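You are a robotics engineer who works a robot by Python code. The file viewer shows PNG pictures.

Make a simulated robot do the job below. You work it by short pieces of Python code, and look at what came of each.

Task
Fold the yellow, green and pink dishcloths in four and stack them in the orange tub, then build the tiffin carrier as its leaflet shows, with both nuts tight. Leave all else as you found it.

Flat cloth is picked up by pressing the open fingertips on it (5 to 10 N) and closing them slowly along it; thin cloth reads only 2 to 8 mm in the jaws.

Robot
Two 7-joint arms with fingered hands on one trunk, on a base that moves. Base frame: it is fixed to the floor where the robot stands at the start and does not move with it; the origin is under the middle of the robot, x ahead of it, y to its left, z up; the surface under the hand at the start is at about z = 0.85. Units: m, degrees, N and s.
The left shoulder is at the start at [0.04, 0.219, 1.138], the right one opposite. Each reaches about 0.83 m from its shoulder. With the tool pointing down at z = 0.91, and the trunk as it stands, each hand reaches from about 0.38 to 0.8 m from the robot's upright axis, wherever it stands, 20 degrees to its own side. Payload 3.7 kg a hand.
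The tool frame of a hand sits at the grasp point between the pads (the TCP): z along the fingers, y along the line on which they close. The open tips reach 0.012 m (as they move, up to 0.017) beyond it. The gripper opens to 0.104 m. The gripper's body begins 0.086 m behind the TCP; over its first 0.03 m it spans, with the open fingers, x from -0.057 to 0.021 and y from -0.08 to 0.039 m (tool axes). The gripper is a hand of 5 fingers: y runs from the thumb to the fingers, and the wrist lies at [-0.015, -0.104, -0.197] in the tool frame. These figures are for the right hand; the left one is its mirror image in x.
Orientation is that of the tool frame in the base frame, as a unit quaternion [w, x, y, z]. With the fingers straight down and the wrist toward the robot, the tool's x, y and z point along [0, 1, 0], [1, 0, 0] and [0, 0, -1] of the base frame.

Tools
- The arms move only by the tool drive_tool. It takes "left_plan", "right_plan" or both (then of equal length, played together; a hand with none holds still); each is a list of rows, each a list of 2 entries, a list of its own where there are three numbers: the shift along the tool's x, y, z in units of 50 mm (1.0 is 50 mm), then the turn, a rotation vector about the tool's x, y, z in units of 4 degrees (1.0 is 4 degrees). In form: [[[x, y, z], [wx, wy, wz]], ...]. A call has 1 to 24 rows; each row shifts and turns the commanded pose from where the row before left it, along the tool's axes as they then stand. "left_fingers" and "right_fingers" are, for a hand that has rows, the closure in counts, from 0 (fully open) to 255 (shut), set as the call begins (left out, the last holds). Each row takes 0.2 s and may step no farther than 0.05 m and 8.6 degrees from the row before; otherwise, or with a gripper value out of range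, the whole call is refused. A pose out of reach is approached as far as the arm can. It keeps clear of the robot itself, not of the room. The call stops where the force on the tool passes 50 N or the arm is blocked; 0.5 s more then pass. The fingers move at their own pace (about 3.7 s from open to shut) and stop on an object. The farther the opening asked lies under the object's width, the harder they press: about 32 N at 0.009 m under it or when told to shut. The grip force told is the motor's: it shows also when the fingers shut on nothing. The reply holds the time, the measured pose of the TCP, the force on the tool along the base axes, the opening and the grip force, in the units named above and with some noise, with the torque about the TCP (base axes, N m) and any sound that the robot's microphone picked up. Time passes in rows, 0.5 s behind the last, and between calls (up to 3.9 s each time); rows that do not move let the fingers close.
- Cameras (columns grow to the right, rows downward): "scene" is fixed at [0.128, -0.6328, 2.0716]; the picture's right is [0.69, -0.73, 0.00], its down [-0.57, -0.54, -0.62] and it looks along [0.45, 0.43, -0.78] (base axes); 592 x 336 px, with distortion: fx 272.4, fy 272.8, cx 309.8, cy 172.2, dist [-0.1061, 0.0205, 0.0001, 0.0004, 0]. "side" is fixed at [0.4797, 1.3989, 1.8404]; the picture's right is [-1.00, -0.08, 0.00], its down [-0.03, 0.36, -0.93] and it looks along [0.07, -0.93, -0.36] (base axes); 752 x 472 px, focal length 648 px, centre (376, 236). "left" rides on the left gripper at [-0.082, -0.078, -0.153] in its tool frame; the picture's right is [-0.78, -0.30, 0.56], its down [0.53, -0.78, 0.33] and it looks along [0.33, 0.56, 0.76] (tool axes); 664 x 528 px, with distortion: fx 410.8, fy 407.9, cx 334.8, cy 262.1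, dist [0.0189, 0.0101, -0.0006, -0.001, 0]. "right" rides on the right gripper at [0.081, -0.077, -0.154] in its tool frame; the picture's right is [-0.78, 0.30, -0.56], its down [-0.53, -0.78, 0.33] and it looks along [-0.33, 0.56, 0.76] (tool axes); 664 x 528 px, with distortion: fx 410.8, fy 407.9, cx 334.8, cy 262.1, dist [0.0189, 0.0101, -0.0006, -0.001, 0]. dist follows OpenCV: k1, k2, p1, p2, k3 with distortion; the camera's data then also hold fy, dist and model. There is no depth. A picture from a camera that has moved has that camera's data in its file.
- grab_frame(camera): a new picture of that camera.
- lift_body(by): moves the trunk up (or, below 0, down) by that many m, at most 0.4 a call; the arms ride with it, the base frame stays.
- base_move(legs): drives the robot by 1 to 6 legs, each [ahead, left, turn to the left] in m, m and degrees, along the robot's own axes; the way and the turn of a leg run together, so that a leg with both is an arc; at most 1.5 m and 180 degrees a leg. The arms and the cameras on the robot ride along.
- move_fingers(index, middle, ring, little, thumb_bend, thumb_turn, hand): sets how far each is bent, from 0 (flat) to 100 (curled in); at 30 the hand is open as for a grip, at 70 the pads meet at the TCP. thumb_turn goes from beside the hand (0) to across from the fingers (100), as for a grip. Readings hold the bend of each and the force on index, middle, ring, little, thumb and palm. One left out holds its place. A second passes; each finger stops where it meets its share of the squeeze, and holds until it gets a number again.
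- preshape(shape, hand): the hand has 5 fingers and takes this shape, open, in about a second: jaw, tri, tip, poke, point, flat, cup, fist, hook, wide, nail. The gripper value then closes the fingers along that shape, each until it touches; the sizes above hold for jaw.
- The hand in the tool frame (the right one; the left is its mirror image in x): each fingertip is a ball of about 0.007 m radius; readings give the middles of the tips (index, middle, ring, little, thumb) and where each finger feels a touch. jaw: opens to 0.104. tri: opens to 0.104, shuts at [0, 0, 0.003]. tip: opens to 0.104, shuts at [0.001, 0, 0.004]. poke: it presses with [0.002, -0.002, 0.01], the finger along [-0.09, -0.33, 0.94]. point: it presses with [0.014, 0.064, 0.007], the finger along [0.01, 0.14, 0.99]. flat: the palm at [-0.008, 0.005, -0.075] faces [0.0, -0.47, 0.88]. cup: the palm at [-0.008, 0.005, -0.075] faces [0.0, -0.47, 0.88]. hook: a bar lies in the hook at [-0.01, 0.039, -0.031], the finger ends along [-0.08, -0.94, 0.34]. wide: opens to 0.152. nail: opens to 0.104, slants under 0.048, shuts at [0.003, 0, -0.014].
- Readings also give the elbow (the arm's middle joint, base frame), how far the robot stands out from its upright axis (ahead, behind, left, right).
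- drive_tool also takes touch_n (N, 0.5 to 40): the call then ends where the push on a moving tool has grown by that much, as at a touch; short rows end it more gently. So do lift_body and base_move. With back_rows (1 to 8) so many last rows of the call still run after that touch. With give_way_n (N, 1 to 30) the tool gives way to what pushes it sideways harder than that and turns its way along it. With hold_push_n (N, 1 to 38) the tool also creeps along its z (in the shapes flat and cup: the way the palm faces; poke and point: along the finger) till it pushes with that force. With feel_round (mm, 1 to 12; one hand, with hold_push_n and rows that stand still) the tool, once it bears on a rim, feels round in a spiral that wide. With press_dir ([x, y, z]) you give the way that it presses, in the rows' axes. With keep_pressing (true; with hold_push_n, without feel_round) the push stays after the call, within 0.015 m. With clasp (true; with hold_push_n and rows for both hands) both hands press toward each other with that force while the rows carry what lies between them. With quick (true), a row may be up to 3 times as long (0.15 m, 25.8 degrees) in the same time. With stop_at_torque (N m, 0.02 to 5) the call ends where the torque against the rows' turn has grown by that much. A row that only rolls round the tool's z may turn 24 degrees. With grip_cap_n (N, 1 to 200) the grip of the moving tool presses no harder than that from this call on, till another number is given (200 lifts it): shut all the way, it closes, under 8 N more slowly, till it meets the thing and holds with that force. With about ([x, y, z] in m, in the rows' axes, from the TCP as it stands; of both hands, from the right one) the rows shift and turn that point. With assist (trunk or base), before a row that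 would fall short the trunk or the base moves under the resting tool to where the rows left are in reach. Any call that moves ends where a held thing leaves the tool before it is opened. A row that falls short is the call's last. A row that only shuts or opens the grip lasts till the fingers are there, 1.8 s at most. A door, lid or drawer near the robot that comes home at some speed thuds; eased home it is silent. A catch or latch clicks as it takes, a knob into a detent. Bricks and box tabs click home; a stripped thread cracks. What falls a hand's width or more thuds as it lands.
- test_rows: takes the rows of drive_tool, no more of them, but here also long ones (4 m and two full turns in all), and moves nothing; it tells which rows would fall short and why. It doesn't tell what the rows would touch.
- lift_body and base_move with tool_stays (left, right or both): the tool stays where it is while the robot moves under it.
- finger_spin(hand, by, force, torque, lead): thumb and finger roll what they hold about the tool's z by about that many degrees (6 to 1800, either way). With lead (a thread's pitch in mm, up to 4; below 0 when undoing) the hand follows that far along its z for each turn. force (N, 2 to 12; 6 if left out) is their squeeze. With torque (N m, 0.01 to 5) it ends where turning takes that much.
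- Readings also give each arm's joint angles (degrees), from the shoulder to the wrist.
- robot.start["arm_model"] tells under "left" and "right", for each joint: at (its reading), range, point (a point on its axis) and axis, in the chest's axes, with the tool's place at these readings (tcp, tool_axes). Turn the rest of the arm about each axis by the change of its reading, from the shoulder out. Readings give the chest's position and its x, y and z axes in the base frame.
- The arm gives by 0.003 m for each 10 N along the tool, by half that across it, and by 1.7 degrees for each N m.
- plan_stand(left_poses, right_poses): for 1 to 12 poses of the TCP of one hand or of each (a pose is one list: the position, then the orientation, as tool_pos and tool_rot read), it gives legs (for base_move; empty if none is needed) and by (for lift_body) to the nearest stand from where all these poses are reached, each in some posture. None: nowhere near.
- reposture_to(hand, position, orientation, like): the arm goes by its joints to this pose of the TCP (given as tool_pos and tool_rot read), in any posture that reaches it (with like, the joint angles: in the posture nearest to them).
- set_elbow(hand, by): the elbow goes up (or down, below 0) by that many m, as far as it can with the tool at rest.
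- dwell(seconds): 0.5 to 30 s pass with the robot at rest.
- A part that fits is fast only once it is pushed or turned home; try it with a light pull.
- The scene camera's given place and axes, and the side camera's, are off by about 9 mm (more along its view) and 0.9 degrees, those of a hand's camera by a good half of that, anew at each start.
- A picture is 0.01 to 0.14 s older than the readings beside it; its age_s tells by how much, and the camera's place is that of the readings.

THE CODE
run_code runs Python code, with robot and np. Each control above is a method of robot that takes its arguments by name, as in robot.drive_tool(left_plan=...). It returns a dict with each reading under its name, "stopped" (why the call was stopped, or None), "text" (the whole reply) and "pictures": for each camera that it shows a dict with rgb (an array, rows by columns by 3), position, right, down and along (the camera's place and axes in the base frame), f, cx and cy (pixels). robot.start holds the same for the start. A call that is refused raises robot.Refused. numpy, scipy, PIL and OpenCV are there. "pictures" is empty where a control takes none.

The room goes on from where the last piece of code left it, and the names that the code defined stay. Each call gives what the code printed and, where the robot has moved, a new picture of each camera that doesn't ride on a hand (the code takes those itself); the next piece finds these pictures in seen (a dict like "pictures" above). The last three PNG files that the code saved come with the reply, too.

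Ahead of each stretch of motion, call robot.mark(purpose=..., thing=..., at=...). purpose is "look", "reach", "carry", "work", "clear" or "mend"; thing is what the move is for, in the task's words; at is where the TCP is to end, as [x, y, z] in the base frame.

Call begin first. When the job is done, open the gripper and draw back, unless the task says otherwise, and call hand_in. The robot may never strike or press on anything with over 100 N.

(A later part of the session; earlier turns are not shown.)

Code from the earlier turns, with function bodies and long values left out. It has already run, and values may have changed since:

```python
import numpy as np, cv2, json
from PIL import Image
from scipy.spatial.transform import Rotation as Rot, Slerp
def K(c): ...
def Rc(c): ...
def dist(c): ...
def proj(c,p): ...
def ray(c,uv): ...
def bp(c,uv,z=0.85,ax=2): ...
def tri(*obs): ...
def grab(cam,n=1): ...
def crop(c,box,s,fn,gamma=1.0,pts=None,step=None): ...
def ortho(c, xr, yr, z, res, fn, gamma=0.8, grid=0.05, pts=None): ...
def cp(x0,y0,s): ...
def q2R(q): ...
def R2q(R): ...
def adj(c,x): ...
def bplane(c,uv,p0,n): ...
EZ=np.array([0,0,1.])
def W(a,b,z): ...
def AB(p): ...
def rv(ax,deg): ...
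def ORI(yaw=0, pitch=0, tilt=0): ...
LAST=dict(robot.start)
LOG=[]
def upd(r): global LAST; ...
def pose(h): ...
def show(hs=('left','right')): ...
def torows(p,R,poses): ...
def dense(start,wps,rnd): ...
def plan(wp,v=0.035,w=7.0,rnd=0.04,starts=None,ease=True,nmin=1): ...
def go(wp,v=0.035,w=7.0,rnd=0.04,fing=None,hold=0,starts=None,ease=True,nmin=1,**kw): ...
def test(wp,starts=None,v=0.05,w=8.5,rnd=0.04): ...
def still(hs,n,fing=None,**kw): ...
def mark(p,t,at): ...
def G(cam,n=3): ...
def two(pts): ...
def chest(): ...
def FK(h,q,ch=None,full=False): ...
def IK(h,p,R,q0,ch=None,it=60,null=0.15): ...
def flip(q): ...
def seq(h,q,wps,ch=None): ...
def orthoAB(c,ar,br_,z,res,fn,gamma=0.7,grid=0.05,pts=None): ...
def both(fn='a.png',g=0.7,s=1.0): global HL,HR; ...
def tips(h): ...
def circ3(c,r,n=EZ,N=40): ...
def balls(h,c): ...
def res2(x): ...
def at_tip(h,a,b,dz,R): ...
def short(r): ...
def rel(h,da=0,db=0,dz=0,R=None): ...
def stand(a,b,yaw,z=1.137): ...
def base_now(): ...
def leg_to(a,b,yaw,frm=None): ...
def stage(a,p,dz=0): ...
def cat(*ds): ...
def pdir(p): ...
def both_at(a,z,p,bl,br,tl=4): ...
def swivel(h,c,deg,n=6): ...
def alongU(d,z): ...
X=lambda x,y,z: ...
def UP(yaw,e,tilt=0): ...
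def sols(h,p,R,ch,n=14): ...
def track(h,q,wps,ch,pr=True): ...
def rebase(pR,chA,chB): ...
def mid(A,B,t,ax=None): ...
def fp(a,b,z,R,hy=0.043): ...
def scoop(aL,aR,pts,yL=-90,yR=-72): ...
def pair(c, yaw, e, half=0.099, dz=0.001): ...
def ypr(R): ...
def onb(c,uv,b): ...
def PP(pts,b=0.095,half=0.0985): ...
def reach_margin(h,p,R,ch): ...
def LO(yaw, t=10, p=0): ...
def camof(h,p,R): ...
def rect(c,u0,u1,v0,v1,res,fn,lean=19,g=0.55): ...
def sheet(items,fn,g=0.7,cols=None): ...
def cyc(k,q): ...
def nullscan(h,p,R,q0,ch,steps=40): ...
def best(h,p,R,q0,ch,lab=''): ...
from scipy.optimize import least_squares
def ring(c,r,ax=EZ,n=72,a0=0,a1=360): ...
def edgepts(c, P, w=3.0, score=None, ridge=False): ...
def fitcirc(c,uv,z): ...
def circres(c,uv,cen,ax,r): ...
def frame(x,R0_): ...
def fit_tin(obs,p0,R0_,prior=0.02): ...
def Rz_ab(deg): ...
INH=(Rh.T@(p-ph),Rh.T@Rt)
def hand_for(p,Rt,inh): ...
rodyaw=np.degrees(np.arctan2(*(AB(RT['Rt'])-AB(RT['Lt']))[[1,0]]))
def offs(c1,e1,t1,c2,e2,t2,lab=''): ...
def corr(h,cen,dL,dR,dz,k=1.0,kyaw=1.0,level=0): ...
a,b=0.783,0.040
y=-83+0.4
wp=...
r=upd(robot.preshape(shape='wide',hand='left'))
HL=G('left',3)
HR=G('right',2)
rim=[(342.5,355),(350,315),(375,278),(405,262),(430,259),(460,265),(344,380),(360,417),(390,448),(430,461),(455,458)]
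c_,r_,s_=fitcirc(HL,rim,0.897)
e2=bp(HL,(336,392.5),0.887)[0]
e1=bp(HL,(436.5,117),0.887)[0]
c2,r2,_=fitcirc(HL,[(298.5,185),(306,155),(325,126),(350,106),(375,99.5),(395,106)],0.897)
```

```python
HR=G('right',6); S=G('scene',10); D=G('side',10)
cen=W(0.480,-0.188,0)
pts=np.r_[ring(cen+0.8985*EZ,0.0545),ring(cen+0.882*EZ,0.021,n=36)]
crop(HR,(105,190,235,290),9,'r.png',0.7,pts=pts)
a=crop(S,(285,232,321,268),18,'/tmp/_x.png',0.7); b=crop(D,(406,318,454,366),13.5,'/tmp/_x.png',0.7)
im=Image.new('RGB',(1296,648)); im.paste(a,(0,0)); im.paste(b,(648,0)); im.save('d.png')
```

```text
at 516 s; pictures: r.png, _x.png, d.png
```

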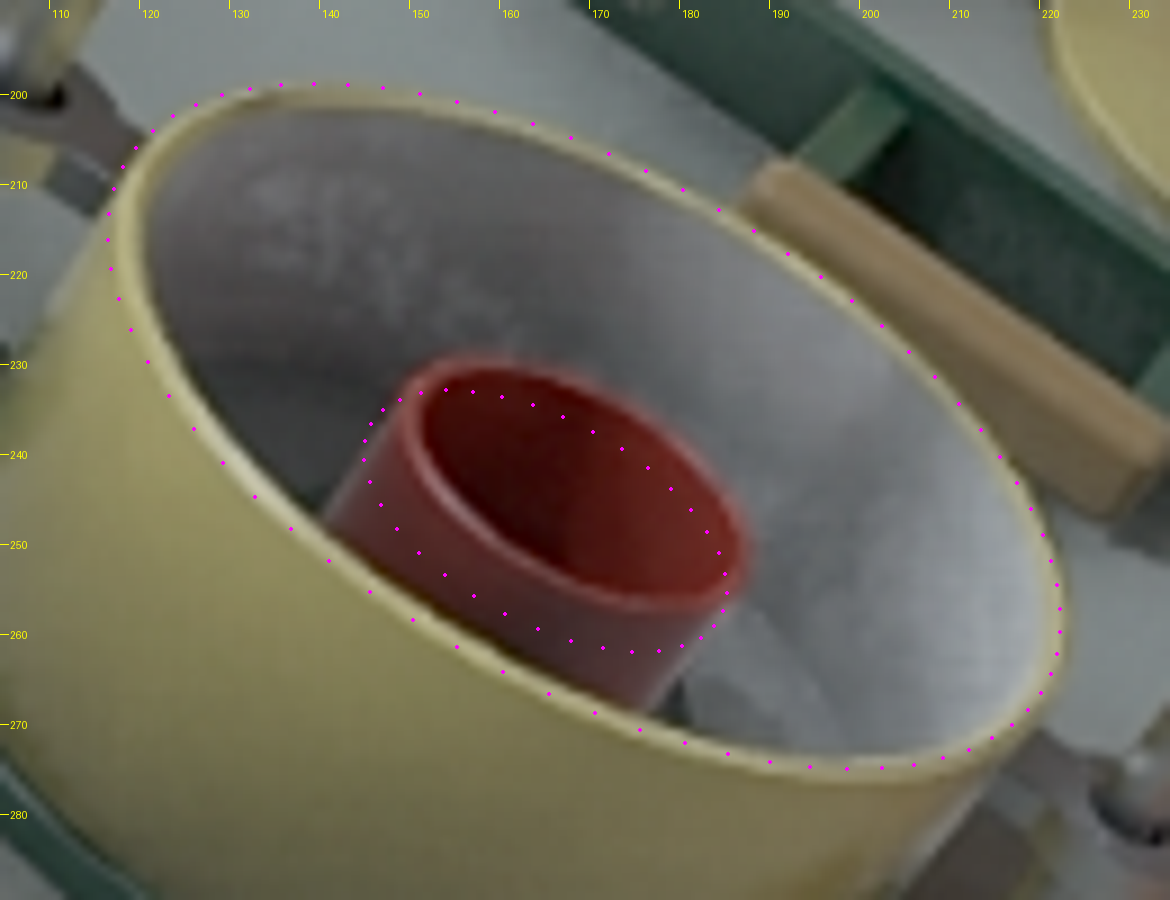

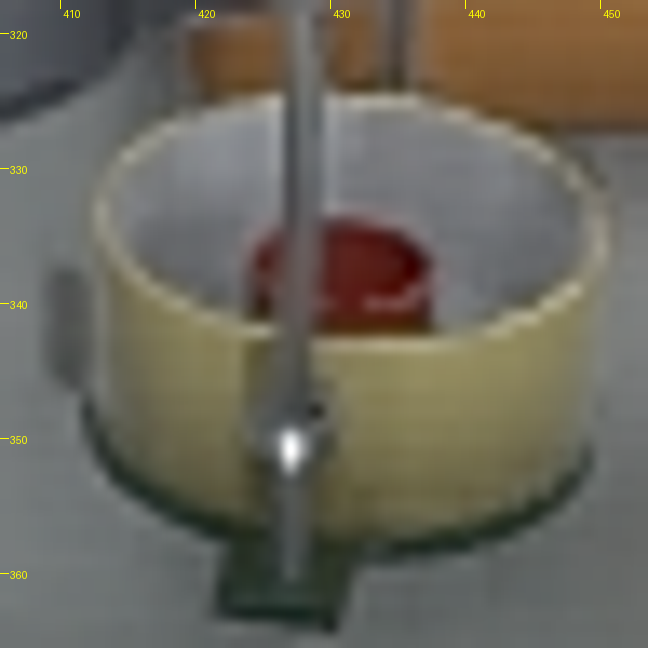

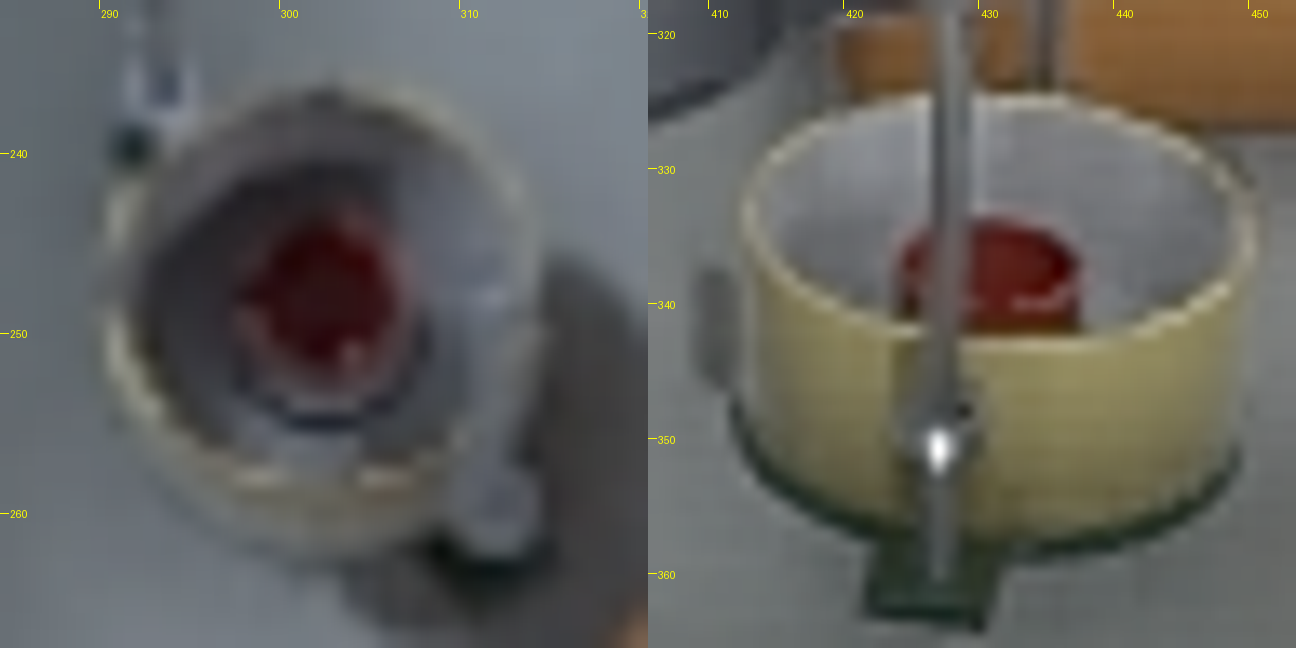

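```python
def fit3(cams,cen,r,w=2.5,score=None,ridge=True,tilt=False,masks=None,it=3):
    ax=EZ.copy(); cen=cen.copy()
    for k in range(it):
        obs=[]
        for i,c in enumerate(cams):
            P=ring(cen,r,ax,60); uv=edgepts(c,P,w[i] if hasattr(w,'__len__') else w,score,ridge)
            if masks and masks[i] is not None: uv=uv[masks[i](uv)]
            obs.append((c,uv))
        def f(x):
            a=Rot.from_rotvec([x[3],x[4],0]).as_matrix()@EZ if tilt else EZ; o=[]
            for c,uv in obs:
                M=proj(c,ring(x[:3],x[5],a,240)); A=M; B=np.roll(M,-1,0); d=B-A
                t=np.clip(((uv[:,None]-A)*d).sum(-1)/(d*d).sum(-1),0,1); e=uv[:,None]-(A+t[...,None]*d); j=np.linalg.norm(e,axis=-1).argmin(1)
                e=e[np.arange(len(uv)),j]; dj=d[j]/np.linalg.norm(d[j],axis=1)[:,None]; o+=list(e[:,0]*dj[:,1]-e[:,1]*dj[:,0])
            return np.r_[o,1e-3*x[3:5]]
        s=least_squares(f,np.r_[cen,0,0,r],loss='soft_l1',f_scale=0.3,x_scale=[.001,.001,.001,.02,.02,.001]); cen=s.x[:3]; r=s.x[5]
        ax=Rot.from_rotvec([s.x[3],s.x[4],0]).as_matrix()@EZ if tilt else EZ
    return cen,r,ax,np.median(np.abs(s.fun))
yel=lambda im: im[...,0]+im[...,1]-1.2*im[...,2]
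redl=lambda im: 2*im[...,0]-im[...,1]-0.5*im[...,2]
ct,rt,at,e=fit3([HR,D],W(0.480,-0.188,0.8985),0.0535,w=[2.5,1.5],score=yel,masks=[None,lambda uv:np.abs(uv[:,0]-428)>2.5]); print('tin',AB(ct),rt,e)
cc,rc,ac_,e=fit3([HR,D],W(0.482,-0.188,0.887),0.020,w=[2.5,1.2],score=redl,masks=[None,lambda uv:np.abs(uv[:,0]-428)>2.2]); print('cup',AB(cc),rc,e,'rel mm',np.round((AB(cc)-AB(ct))*1000,1))
cc2,rc,ac_,e=fit3([HR],cc,0.020,w=2,score=redl,tilt=True); print('cup tilt',AB(cc2),rc,AB(ac_),e)
c2,r2,a2,e=fit3([HR],ct,rt,w=2,score=yel,tilt=True); print('tin tilt',AB(c2),r2,AB(a2),e)
pts=np.r_[ring(ct,rt),ring(cc,0.02,n=36)]
crop(HR,(105,190,235,290),7,'r.png',0.7,pts=pts); crop(D,(406,318,454,366),16,'d.png',0.7,pts=pts)
# heights of the loose tin and cups as seen by the side camera
c3,r3,_,e=fit3([D,HL],W(0.787,0.039,0.897),0.0535,w=[1.5,4],score=yel); print('tin B rim',AB(c3),r3,e)
```

```text
tin [ 0.4811 -0.1884  0.8975] 0.05379907990292068 0.28058078094000255
cup [ 0.4912 -0.1866  0.8803] 0.018968856789302553 0.21142220344034973 rel mm [ 10.2   1.8 -17.2]
cup tilt [-18.286   -1.9719  12.62  ] -0.8949100590923024 [ 0.0079 -0.0058  1.    ] 0.20334771080446573
tin tilt [16.3531  1.2891 -8.5771] 2.282222065749137 [-0.0059 -0.0096  0.9999] 0.17984975334308279
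tin B rim [0.7907 0.0374 0.8883] 0.055844393942894796 0.6363085902760022
at 516 s; pictures: r.png, d.png
```

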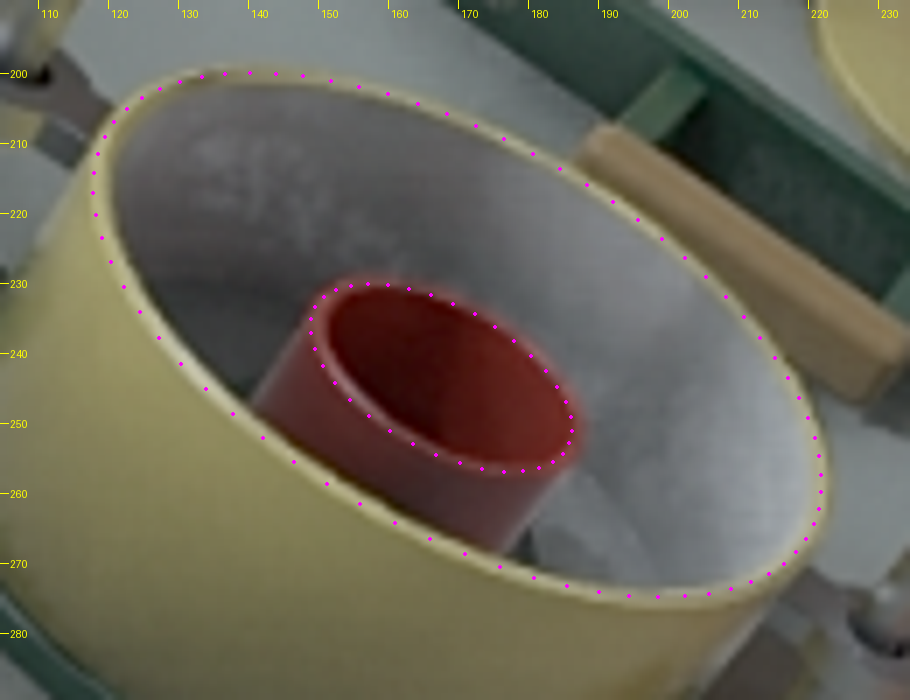

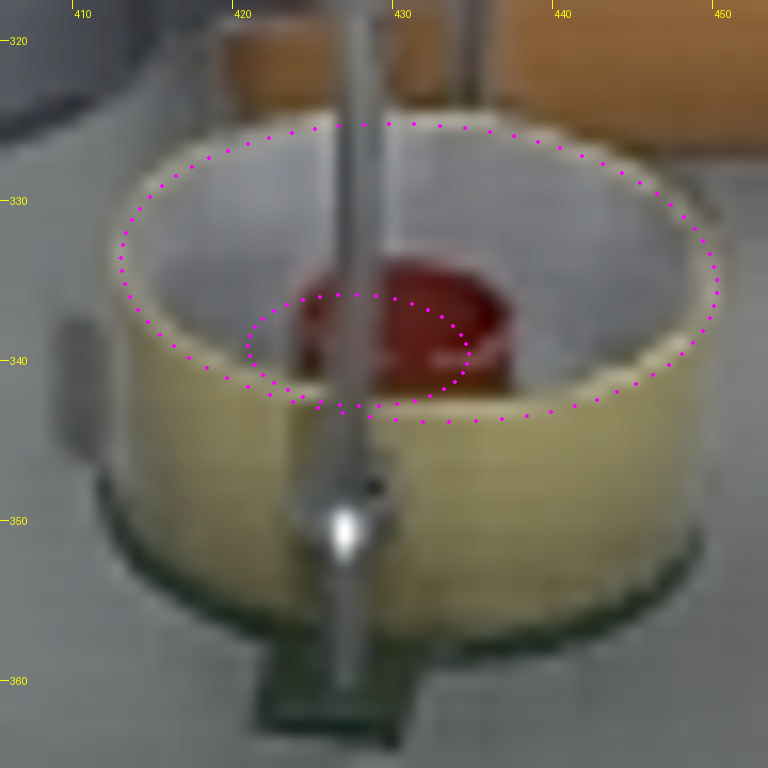

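```python
y=-83; ta,tb=0.7795,0.0375
r=go(dict(left=[(W(ta,tb,0.935),LO(y)),(W(ta,tb,0.884),LO(y))]),v=0.012,rnd=0.01,fing={'left':48}); print(short(r)); show('left')
r=still('left',5,fing={'left':255},grip_cap_n=15); show('left'); print(LAST['left_fingertips'])
HL=G('left',2); crop(HL,(220,200,520,528),3,'l.png',0.75)
tg=hand_for(W(0.4805,-0.1895,1.06),Rz_ab(rodyaw-0.4),INH)
wpT=dict(left=[rel('left',-0.002,0,0.045),(W(0.765,-0.02,0.99),LO(-70)),(W(0.715,-0.15,1.04),LO(-35)),(W(0.60,-0.195,1.085),LO(0)),(tg[0]+W(0.015,0,0.03),tg[1]),tg])
test(dict(left=wpT['left']+[(tg[0]-0.13*EZ,tg[1])]))
```

```text
[]
t 518.5 stopped: None base [0.0235, 0.0111, -63.8] chest z 1.2281
  left xyz [ 0.7748 -0.0886  0.8838] abz [0.7789 0.0378 0.8838] F [-0.1, 0.6, 0.5] T [-0.03, -0.02, -0.01] open 0.1225 grip 0.1 ff [0.0, 0.0, 0.0, 0.0, 0.1, 0.0] 
     q [65.8, 83.8, -93.5, 61.8, 139.1, -40.1, -80.7] elbow [0.5371, 0.1681, 1.205]
t 521.0 stopped: None base [0.0235, 0.0111, -63.8] chest z 1.2281
  left xyz [ 0.7745 -0.0882  0.8864] abz [0.7786 0.0381 0.8864] F [-0.6, 1.3, 6.0] T [0.4, 0.02, 0.03] open 0.1058 grip 15.0 ff [12.9, 8.9, 2.5, 0.0, 26.1, 0.0] 
     q [66.3, 83.9, -93.5, 61.9, 137.8, -40.5, -79.4] elbow [0.537, 0.1679, 1.2059]
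[[-0.0058, 0.0599, 0.0015], [0.0113, 0.0577, 0.003], [0.0267, 0.0541, 0.0014], [0.0438, 0.0515, -0.0163], [-0.0011, -0.0618, 0.0003]]
every row is in reach
left fingertips at the last pose, as now bent (base frame): [[0.506, -0.279, 0.924], [0.504, -0.262, 0.925], [0.501, -0.247, 0.93], [0.499, -0.233, 0.949], [0.384, -0.273, 0.927]]
at 521 s; pictures: scene, side, l.png
```

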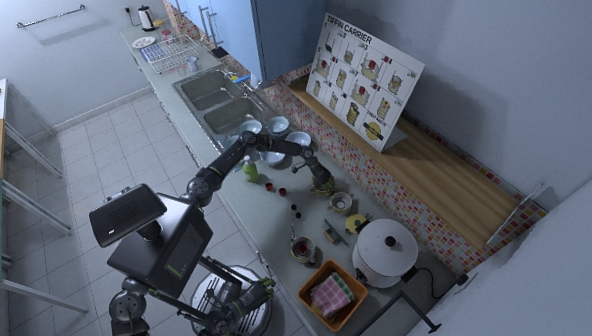

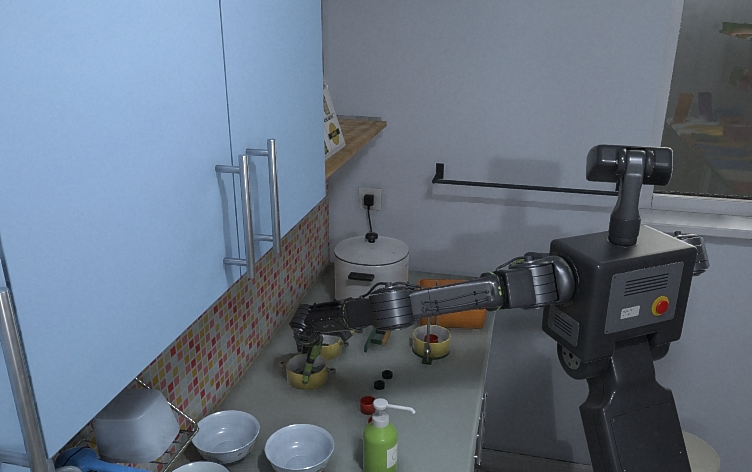

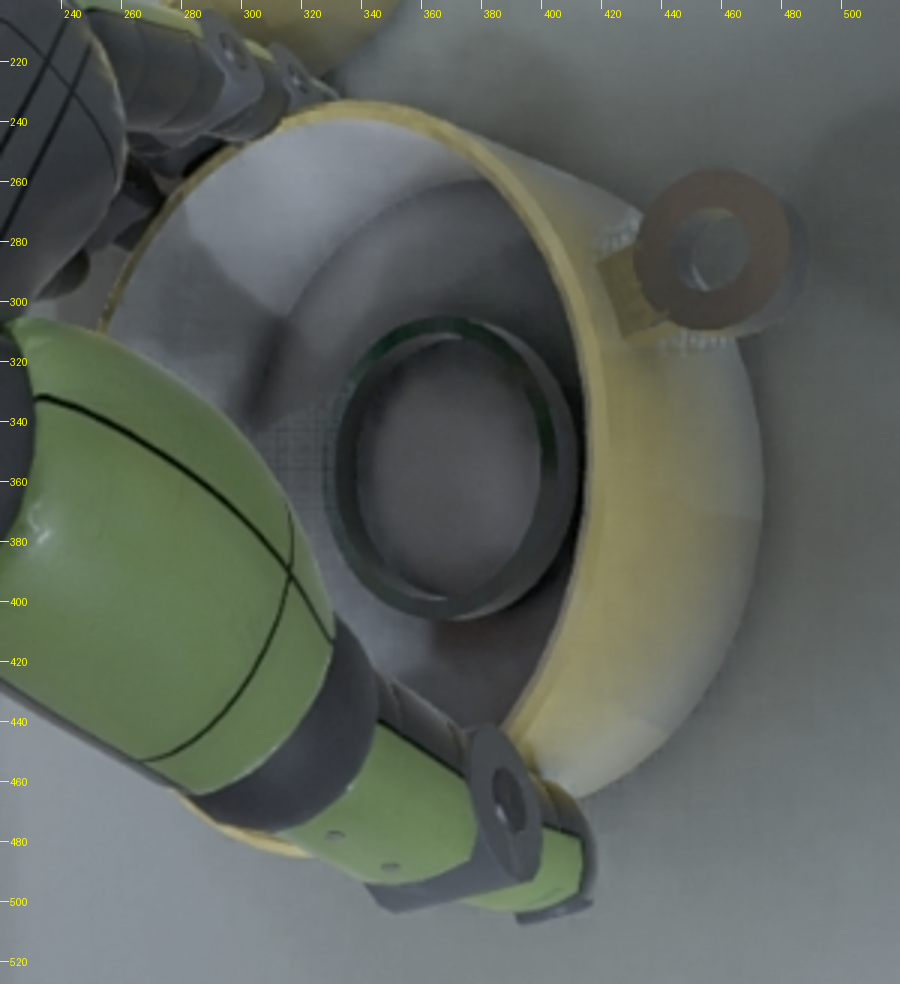

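```python
mark('carry','second tin',W(0.485,-0.198,0.935))
r=go(wpT,v=0.035,w=7,rnd=0.025,hold=1); print(short(r)); show('left')
D=G('side',6); HL=G('left',4); HR=G('right',4)
crop(HL,(220,200,520,528),3,'l.png',0.75)
ph,Rh=pose('left'); pt_=ph+Rh@INH[0]; Rt_=Rh@INH[1]
def earsheet(fn='a.png'):
    a=proj(HR,[W(0.481,-0.119,1.045),W(0.48,-0.26,1.045)]); b=proj(HL,W(0.48,-0.26,1.045))[0]
    sheet([(HL,b,40,6),(HR,a[0],30,8),(HR,a[1],30,8),(D,(430,298),15,16)],fn,cols=2)
earsheet()
```

```text
[]
t 525.9 stopped: None base [0.0235, 0.0111, -63.8] chest z 1.2288
  left xyz [ 0.4468 -0.2724  1.0574] abz [ 0.4849 -0.1966  1.0574] F [0.0, 0.3, -1.0] T [-0.04, 0.03, -0.04] open 0.0984 grip 15.3 ff [13.5, 9.0, 2.4, 0.1, 24.2, 0.0] 
     q [107.8, 42.0, -106.8, 112.6, 76.9, -110.2, 125.4] elbow [0.518, -0.053, 1.2999]
at 526 s; pictures: scene, side, l.png, _x.png, a.png
```

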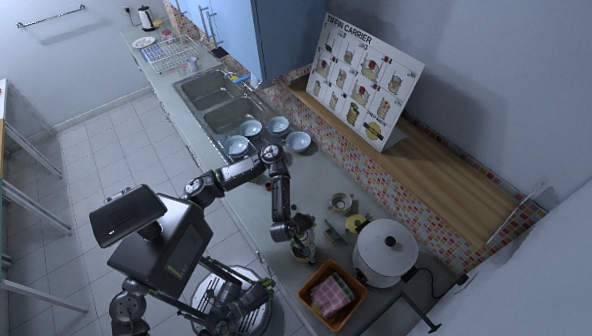

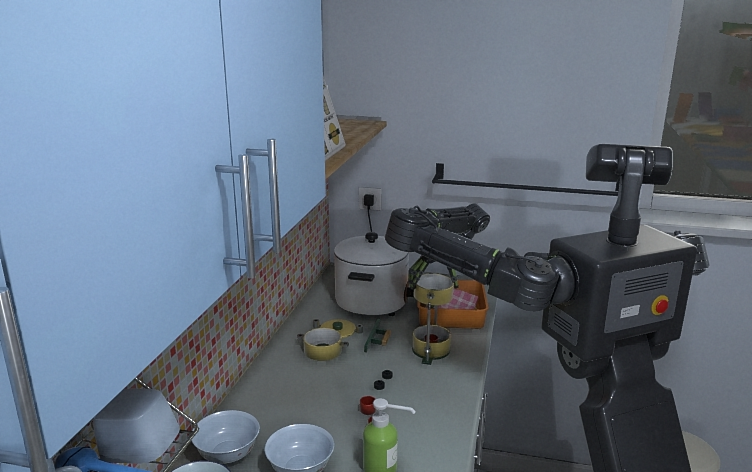

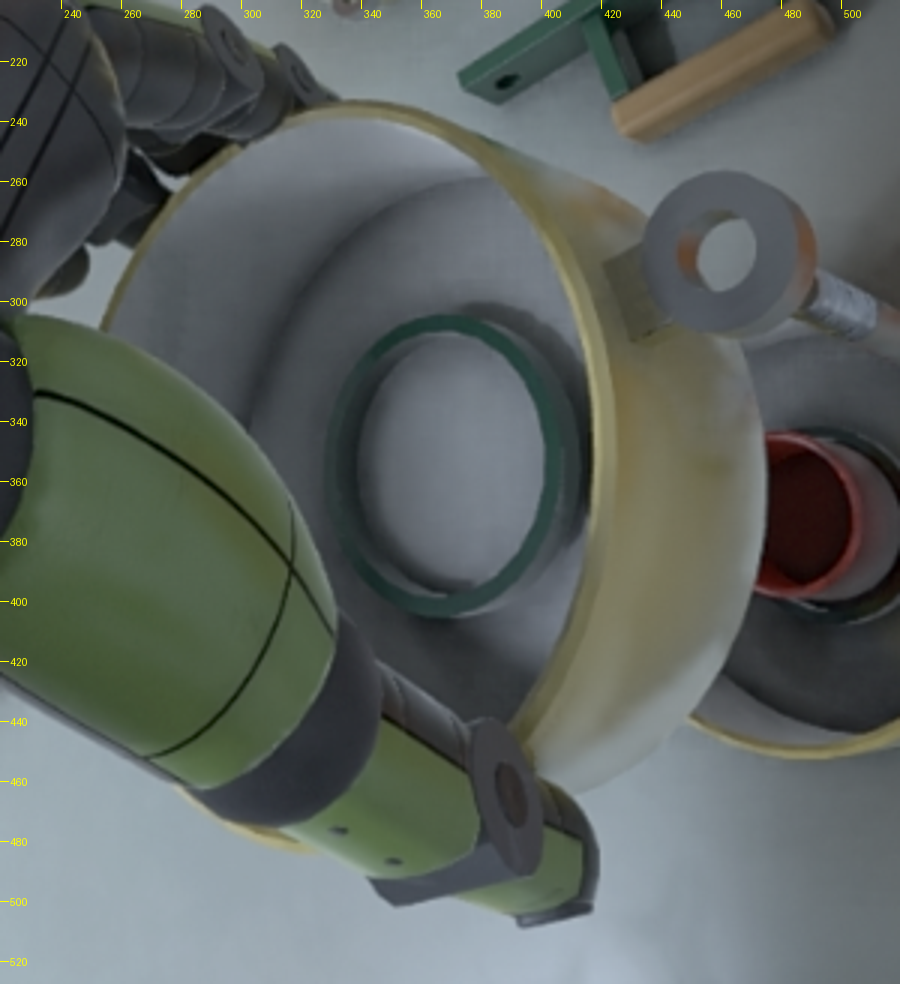

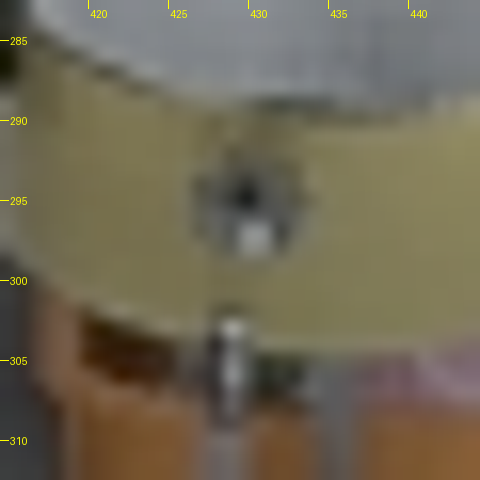

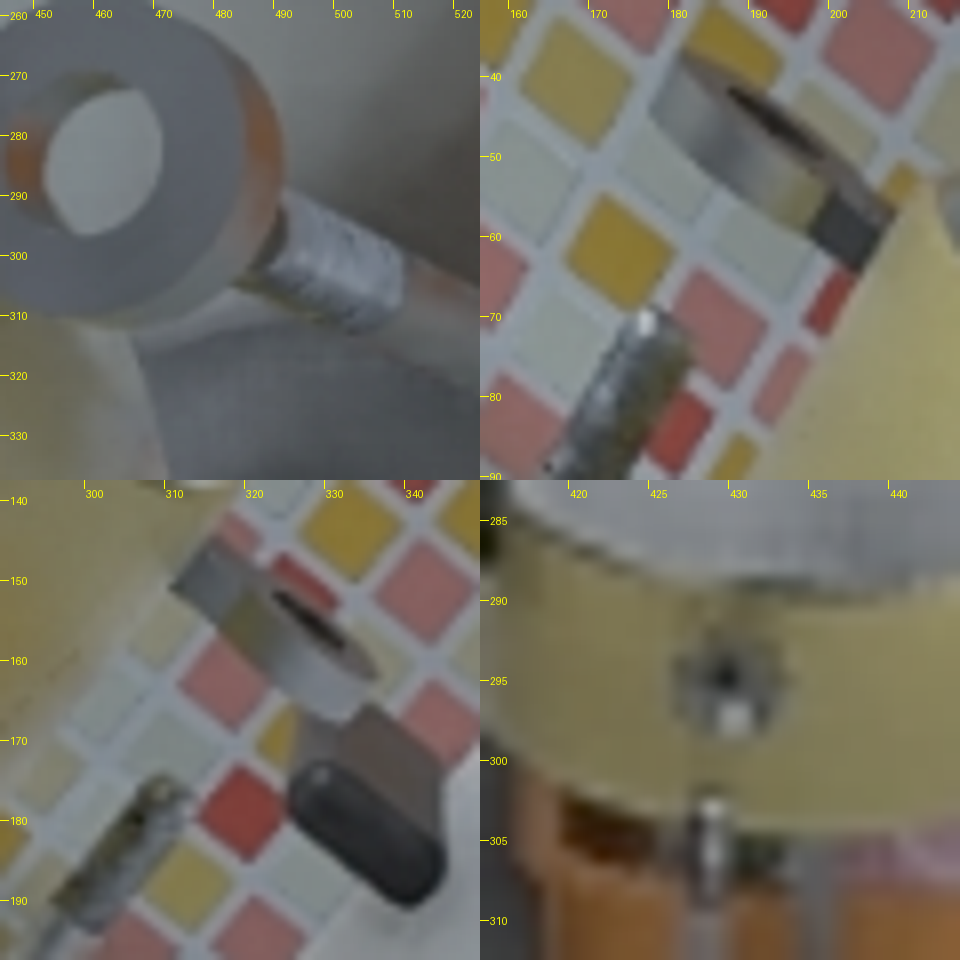

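```python
dR=offs(HL,(458.3,283),(485.2,296.5),HR,(328.2,155),(311.7,175.7),'R')
dL=offs(D,(430,294.6),(429.0,302.5),HR,(193.3,45.7),(180.5,71.3),'L')
obs=[(HL,'rim',[(254,307),(266,277),(282,258),(320,236),(340,233),(360,236.5),(285,470),(305,481),(320,484.5)]),
     (HL,'rin',[(413,320),(417,355),(413,390),(402,420),(389,441),(402,285),(386,260)]),(HL,'earN',(458.3,283)),
     (HL,'ring',[(329,357),(346,315),(368,304),(390,313),(347,398),(368,405.5)])]
p,Rt,res=fit_tin(obs,pt_,Rt_,prior=0.005); print(AB(p),np.round(AB(Rt[:,2]),3),np.degrees(np.arctan2(AB(Rt[:,0])[1],AB(Rt[:,0])[0])),np.round(res*1000,1))
print('ears',AB(p+Rt[:,0]*0.0701),AB(p-Rt[:,0]*0.0701))
c2,r2,a2,e=fit3([HR],p+0.01*EZ+W(-0.0,0.001,0),0.0538,w=2,score=yel,tilt=True,it=1); print(AB(a2))
```

```text
R part [ 0.4847 -0.2582  1.0588] [0.001 0.001] tip [ 0.4842 -0.258   1.0338] [0.0011 0.0011] offset mm [ 0.5 -0.2 25. ]
L part [ 0.4799 -0.1181  1.0588] [0.0004 0.0004] tip [ 0.4819 -0.1187  1.0346] [0.0002 0.0002] offset mm [-2.   0.5 24.2]
[ 0.4827 -0.1876  1.0578] [-0.029  0.024  0.999] -88.40356389261348 [-0.5  1.5  0.6 -0.3  0.1  0.4  0.2  0.  -0.1 -0.1  0.3  0.4  0.1 -0.3  0.1  0.4  0.6 -0.2 -0.1 -0.9 -0.2 -0.6 -0.2 -0.2 -0.1 -0.1]
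ears [ 0.4846 -0.2576  1.0595] [ 0.4807 -0.1175  1.056 ]
[-0.0085 -0.0074  0.9999]
at 526 s; pictures: none, as the robot has not moved
```

```python
ph,Rh=pose('left'); INH=(Rh.T@(p-ph),Rh.T@Rt)
r=go(dict(left=[corr('left',p,dL,dR,-0.014)]),v=0.008,hold=1); print(short(r)); show('left')
D=G('side',6); HL=G('left',4); HR=G('right',4)
def earsheet2(fn='a.png',z=1.04):
    a=proj(HR,[W(0.481,-0.119,z),W(0.48,-0.26,z)]); b=proj(HL,W(0.483,-0.259,z+0.004))[0]
    sheet([(HL,b,32,7.5),(HR,a[0],24,10),(HR,a[1],24,10),(D,(430,300),12,20)],fn,cols=2)
earsheet2()
```

```text
[]
t 526.9 stopped: None base [0.0235, 0.0111, -63.8] chest z 1.229
  left xyz [ 0.4473 -0.2727  1.0431] abz [ 0.4855 -0.1968  1.0431] F [0.4, 0.3, -1.0] T [-0.04, 0.06, -0.03] open 0.098 grip 15.1 ff [13.8, 8.7, 2.3, 0.0, 24.7, 0.0] 
     q [110.7, 41.0, -113.1, 113.0, 77.6, -105.1, 126.4] elbow [0.515, -0.054, 1.311]
at 527 s; pictures: scene, side, _x.png, a.png
```

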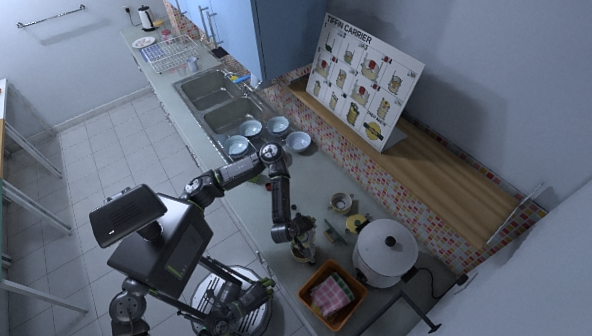

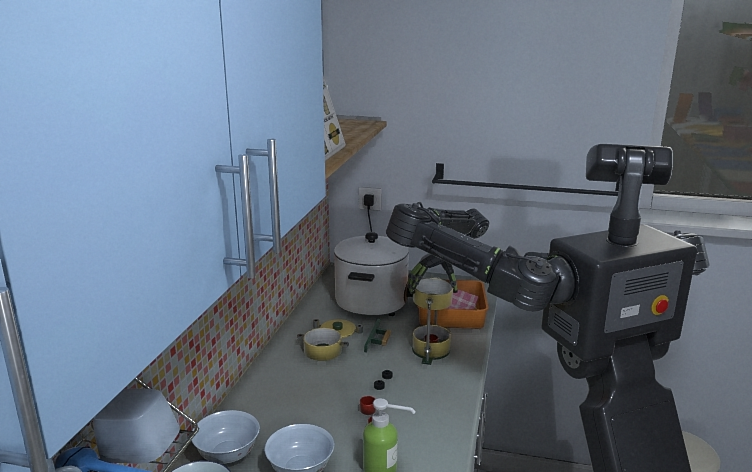

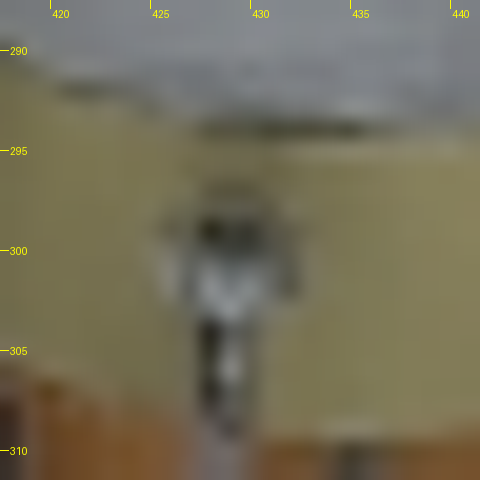

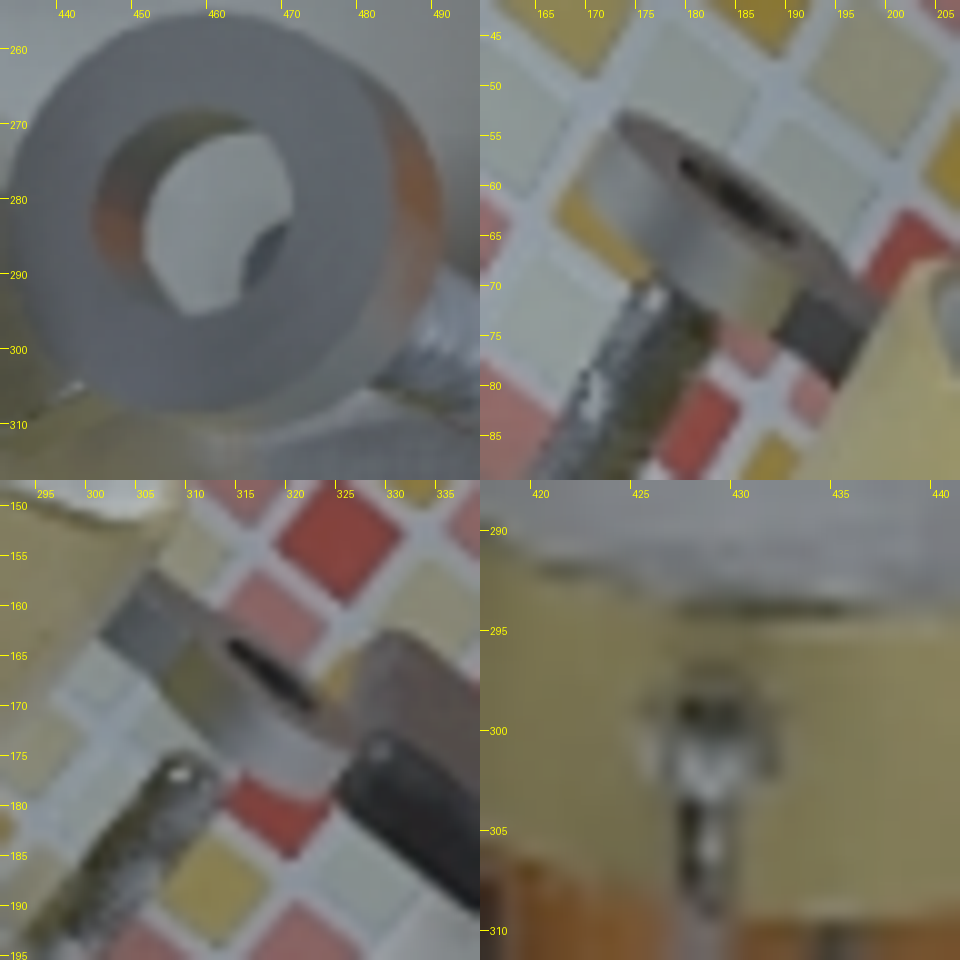

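```python
HL=G('left',3);HR=G('right',3);D=G('side',4)
earsheet2('a.png')
both('b.png')
dR=offs(HL,(458,281.5),(472,290.5),HR,(318.5,167),(311.3,176),'right')
dL=offs(D,(429,299),(429,302.5),HR,(185.3,61.5),(180,71.5),'left')
show()
```

```text
right part [ 0.4853 -0.2583  1.0442] [0.001 0.001] tip [ 0.4837 -0.2582  1.0334] [0.0008 0.0008] offset mm [ 1.6 -0.  10.8]
left part [ 0.4821 -0.1186  1.0445] [0.0009 0.0009] tip [ 0.4819 -0.1187  1.0345] [0.0004 0.0004] offset mm [ 0.2  0.1 10. ]
t 526.9 stopped: None base [0.0235, 0.0111, -63.8] chest z 1.229
  left xyz [ 0.4473 -0.2727  1.0431] abz [ 0.4855 -0.1968  1.0431] F [0.4, 0.3, -1.0] T [-0.04, 0.06, -0.03] open 0.098 grip 15.1 ff [13.8, 8.7, 2.3, 0.0, 24.7, 0.0] 
     q [110.7, 41.0, -113.1, 113.0, 77.6, -105.1, 126.4] elbow [0.515, -0.054, 1.311]
  right xyz [ 0.2004 -0.326   1.0345] abz [ 0.2504 -0.2893  1.0345] F [0.4, 0.2, 0.1] T [-0.02, 0.06, -0.03] open 0.0287 grip 0.0 ff [0.1, 0.0, 0.1, 0.1, 0.0, 0.1] 
     q [60.4, 50.0, -77.2, 135.0, 30.4, -34.6, 42.1] elbow [-0.2781, -0.3979, 1.1252]
at 527 s; pictures: _x.png, a.png, b.png
```

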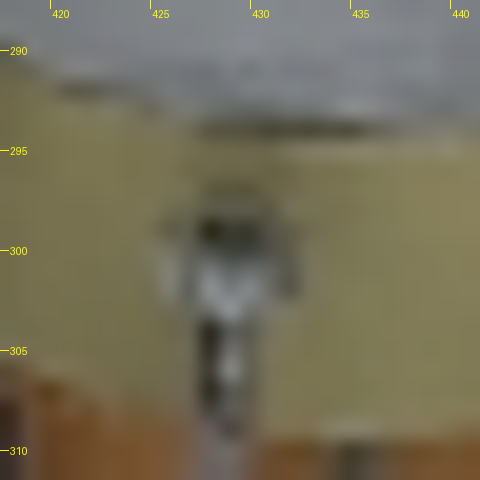

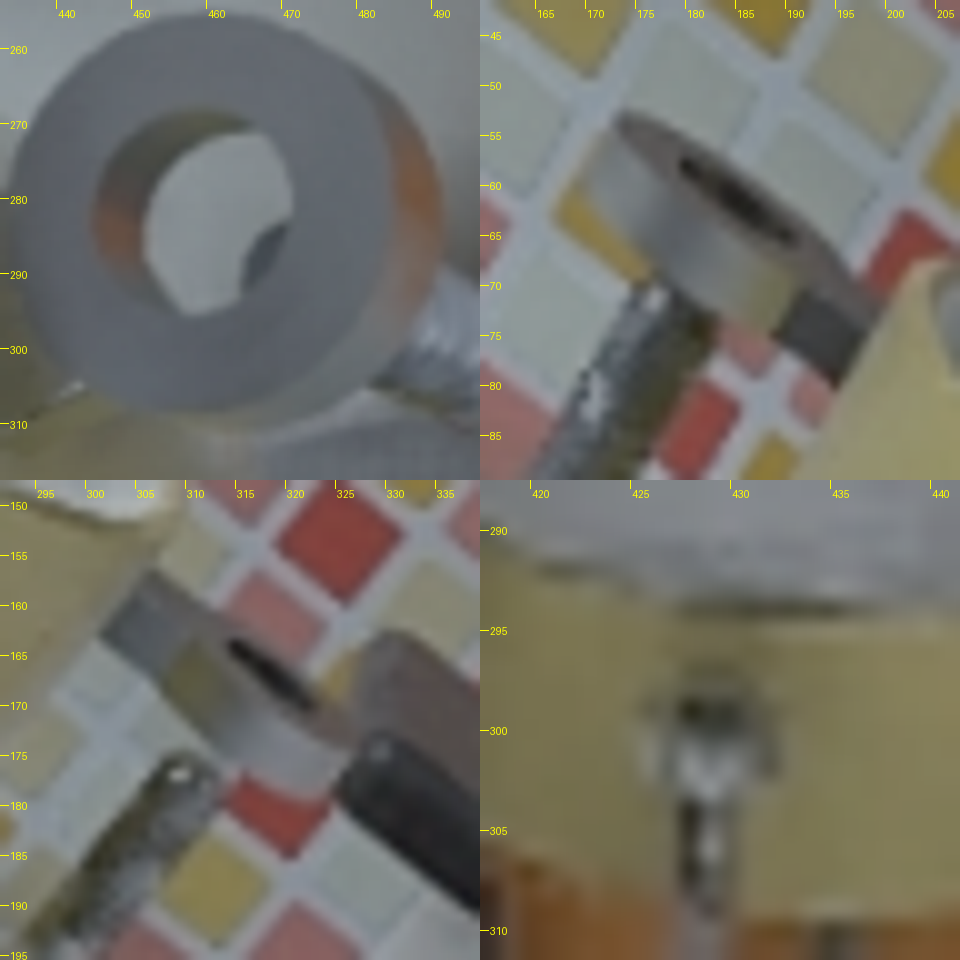

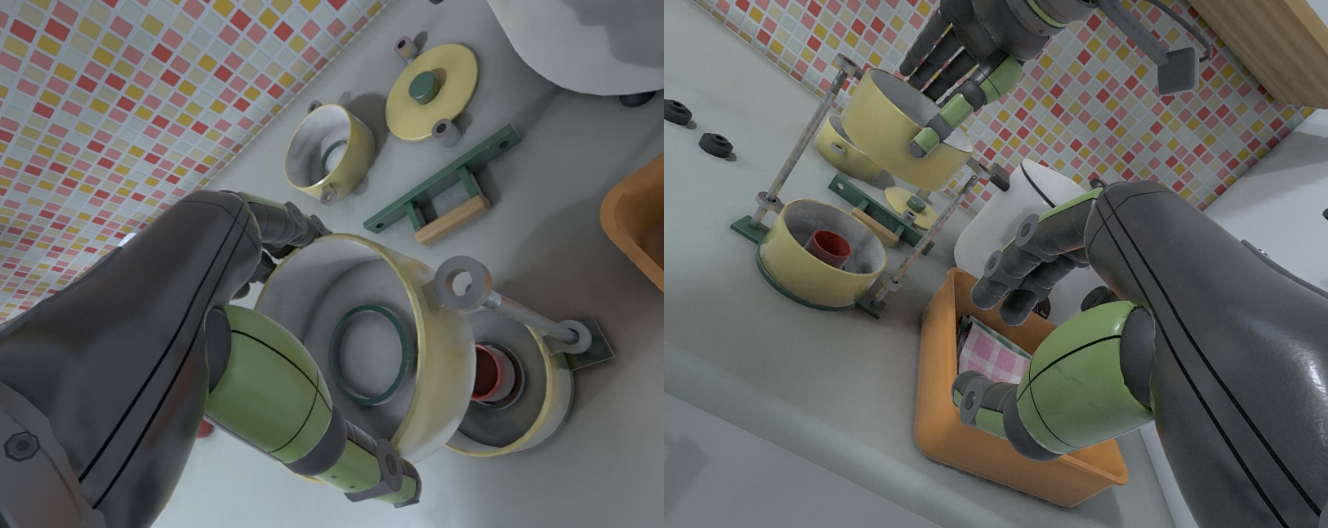

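```python
for t in [(472,290.5),(474,292),(475.5,293)]:
    for t2 in [(311.3,176),(310.5,176.5)]:
        offs(HL,(458,281.5),t,HR,(318.5,167),t2,'right')
pe,_=tri((HL,(458,281.5)),(HR,(318.5,167)))
print(proj(HL,[pe-EZ*0.007,pe-EZ*0.0105,pe-EZ*0.03]),proj(HR,[pe-EZ*0.007,pe-EZ*0.0105,pe-EZ*0.03]))
```

```text
right part [ 0.4853 -0.2583  1.0442] [0.001 0.001] tip [ 0.4837 -0.2582  1.0334] [0.0008 0.0008] offset mm [ 1.6 -0.  10.8]
right part [ 0.4853 -0.2583  1.0442] [0.001 0.001] tip [ 0.4841 -0.2579  1.0325] [0.0008 0.0008] offset mm [ 1.2 -0.3 11.7]
right part [ 0.4853 -0.2583  1.0442] [0.001 0.001] tip [ 0.4829 -0.2584  1.0335] [0.0005 0.0005] offset mm [ 2.4  0.2 10.7]
right part [ 0.4853 -0.2583  1.0442] [0.001 0.001] tip [ 0.4832 -0.2582  1.0326] [0.0005 0.0005] offset mm [ 2.1 -0.1 11.7]
right part [ 0.4853 -0.2583  1.0442] [0.001 0.001] tip [ 0.4823 -0.2586  1.0335] [0.0003 0.0003] offset mm [ 3.   0.3 10.7]
right part [ 0.4853 -0.2583  1.0442] [0.001 0.001] tip [ 0.4826 -0.2583  1.0326] [0.0003 0.0003] offset mm [ 2.7  0.1 11.6]
[[468.6093 284.7769]
 [472.4288 286.5548]
 [491.7918 295.5646]] [[313.4758 171.8013]
 [311.2281 174.6435]
 [298.9585 190.1491]]
at 527 s; pictures: none, as the robot has not moved
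```

```python
cen=(tri((HL,(458,281.5)),(HR,(318.5,167)))[0]+tri((D,(429,299)),(HR,(185.3,61.5)))[0])/2
p1,R1=corr('left',cen,np.array([0.0002,0.0001,0]),np.array([0.0018,0,0]),-0.001)
mark('carry','second tin',p1-EZ*0.108)
r=go(dict(left=[(p1,R1),(p1-EZ*0.02,R1)]),v=0.004,rnd=0.001,touch_n=3)
show('left')
HL=G('left',2);HR=G('right',2);D=G('side',3)
earsheet2('a.png',z=1.03)
```

```text
t 528.6 stopped: None base [0.0235, 0.0111, -63.8] chest z 1.2289
  left xyz [ 0.4461 -0.2727  1.0225] abz [ 0.4843 -0.197   1.0225] F [0.4, 0.2, -0.8] T [-0.04, 0.07, -0.03] open 0.099 grip 15.2 ff [13.2, 9.7, 1.8, 0.0, 24.1, 0.0] 
     q [108.2, 40.8, -114.0, 113.4, 75.2, -103.6, 127.4] elbow [0.516, -0.0579, 1.3011]
at 529 s; pictures: scene, side, _x.png, a.png
```

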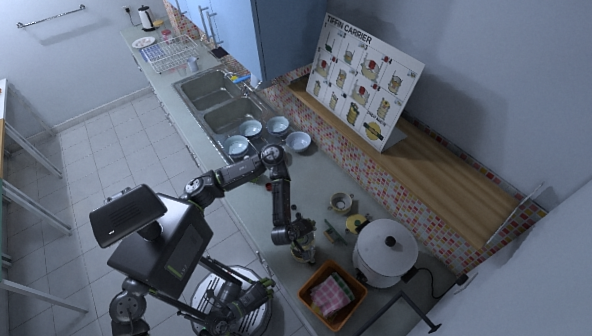

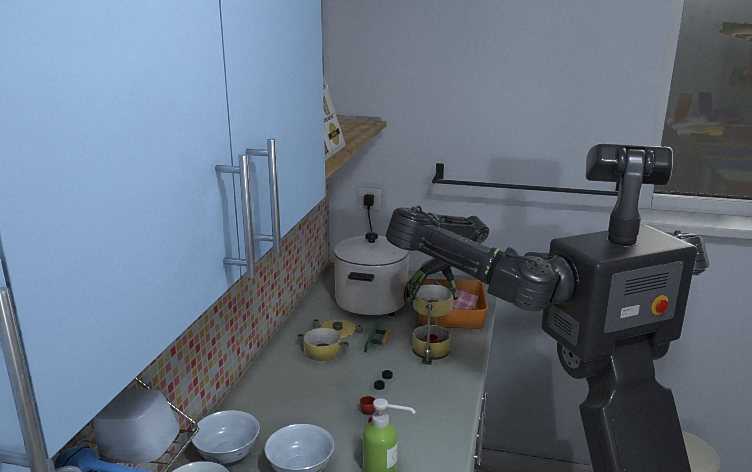

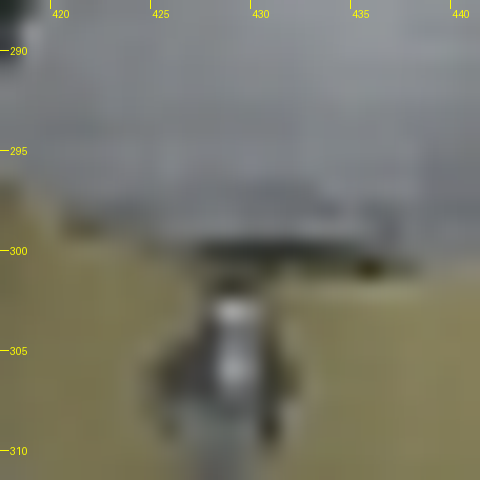

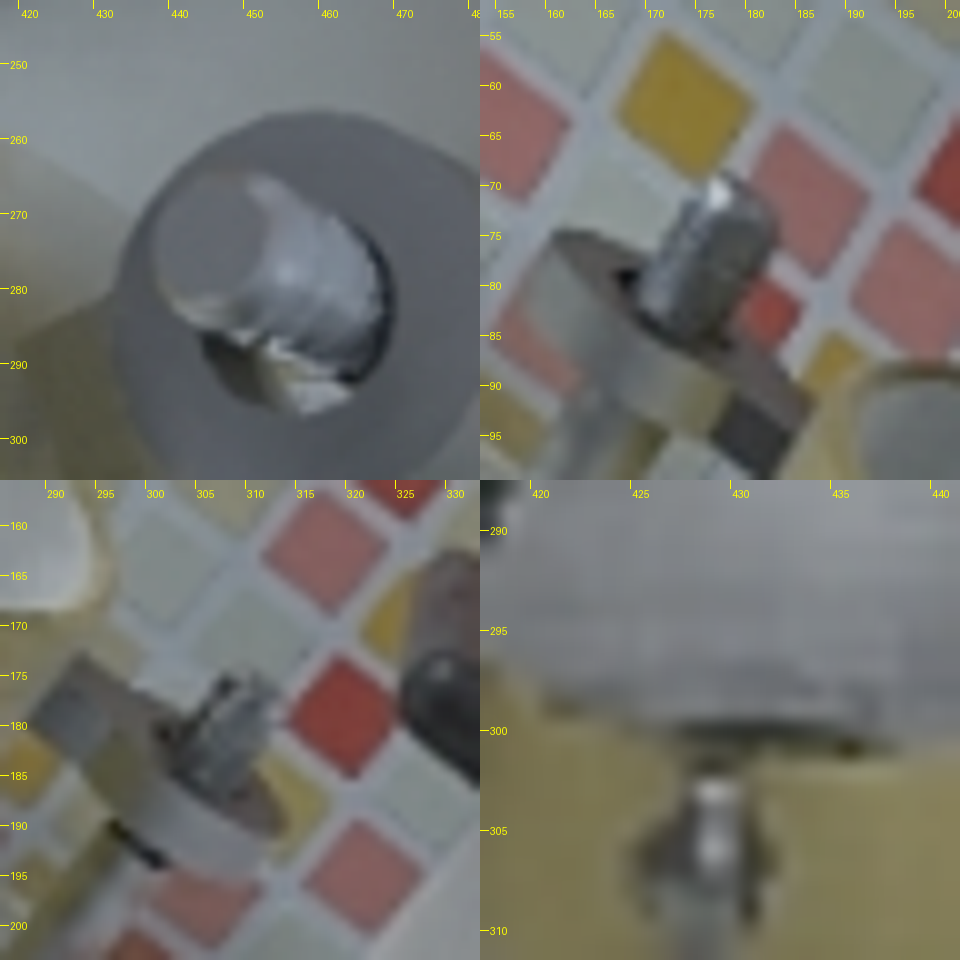

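```python
tipR=tri((HL,(445.5,273.5)),(HR,(311.3,176)));print(AB(tipR[0]),tipR[1])
p2,R2=corr('left',cen-EZ*0.02,np.array([0,0,0]),np.array([-0.0007,0,0]),-0.01)
pe=p2.copy(); pe[2]=0.928
r=go(dict(left=[(p2,R2),(pe,R2)]),v=0.005,rnd=0.001,touch_n=4)
show('left')
both('b.png')
```

```text
[ 0.4841 -0.2582  1.0334] [0.0007 0.0007]
STOP stopped in row 20 (left hand): the force on the tool changed by as much as was asked; the commanded pose now lies on the row's line, as far along as the tool got
t 533.1 stopped: stopped in row 20 (left hand): the force on the tool changed by as much as was asked; the commanded pose now lies on the row's line, as far along as the tool got base [0.0235, 0.0111, -63.8] chest z 1.2279
  left xyz [ 0.4461 -0.2735  0.9375] abz [ 0.4844 -0.1978  0.9375] F [0.5, -0.2, -0.6] T [-0.03, 0.05, -0.01] open 0.0992 grip 14.7 ff [13.7, 9.7, 1.8, 0.0, 24.7, 0.0] 
     q [98.3, 38.5, -118.3, 110.5, 66.8, -97.2, 132.6] elbow [0.5138, -0.0771, 1.257]
at 533 s; pictures: scene, side, b.png
```

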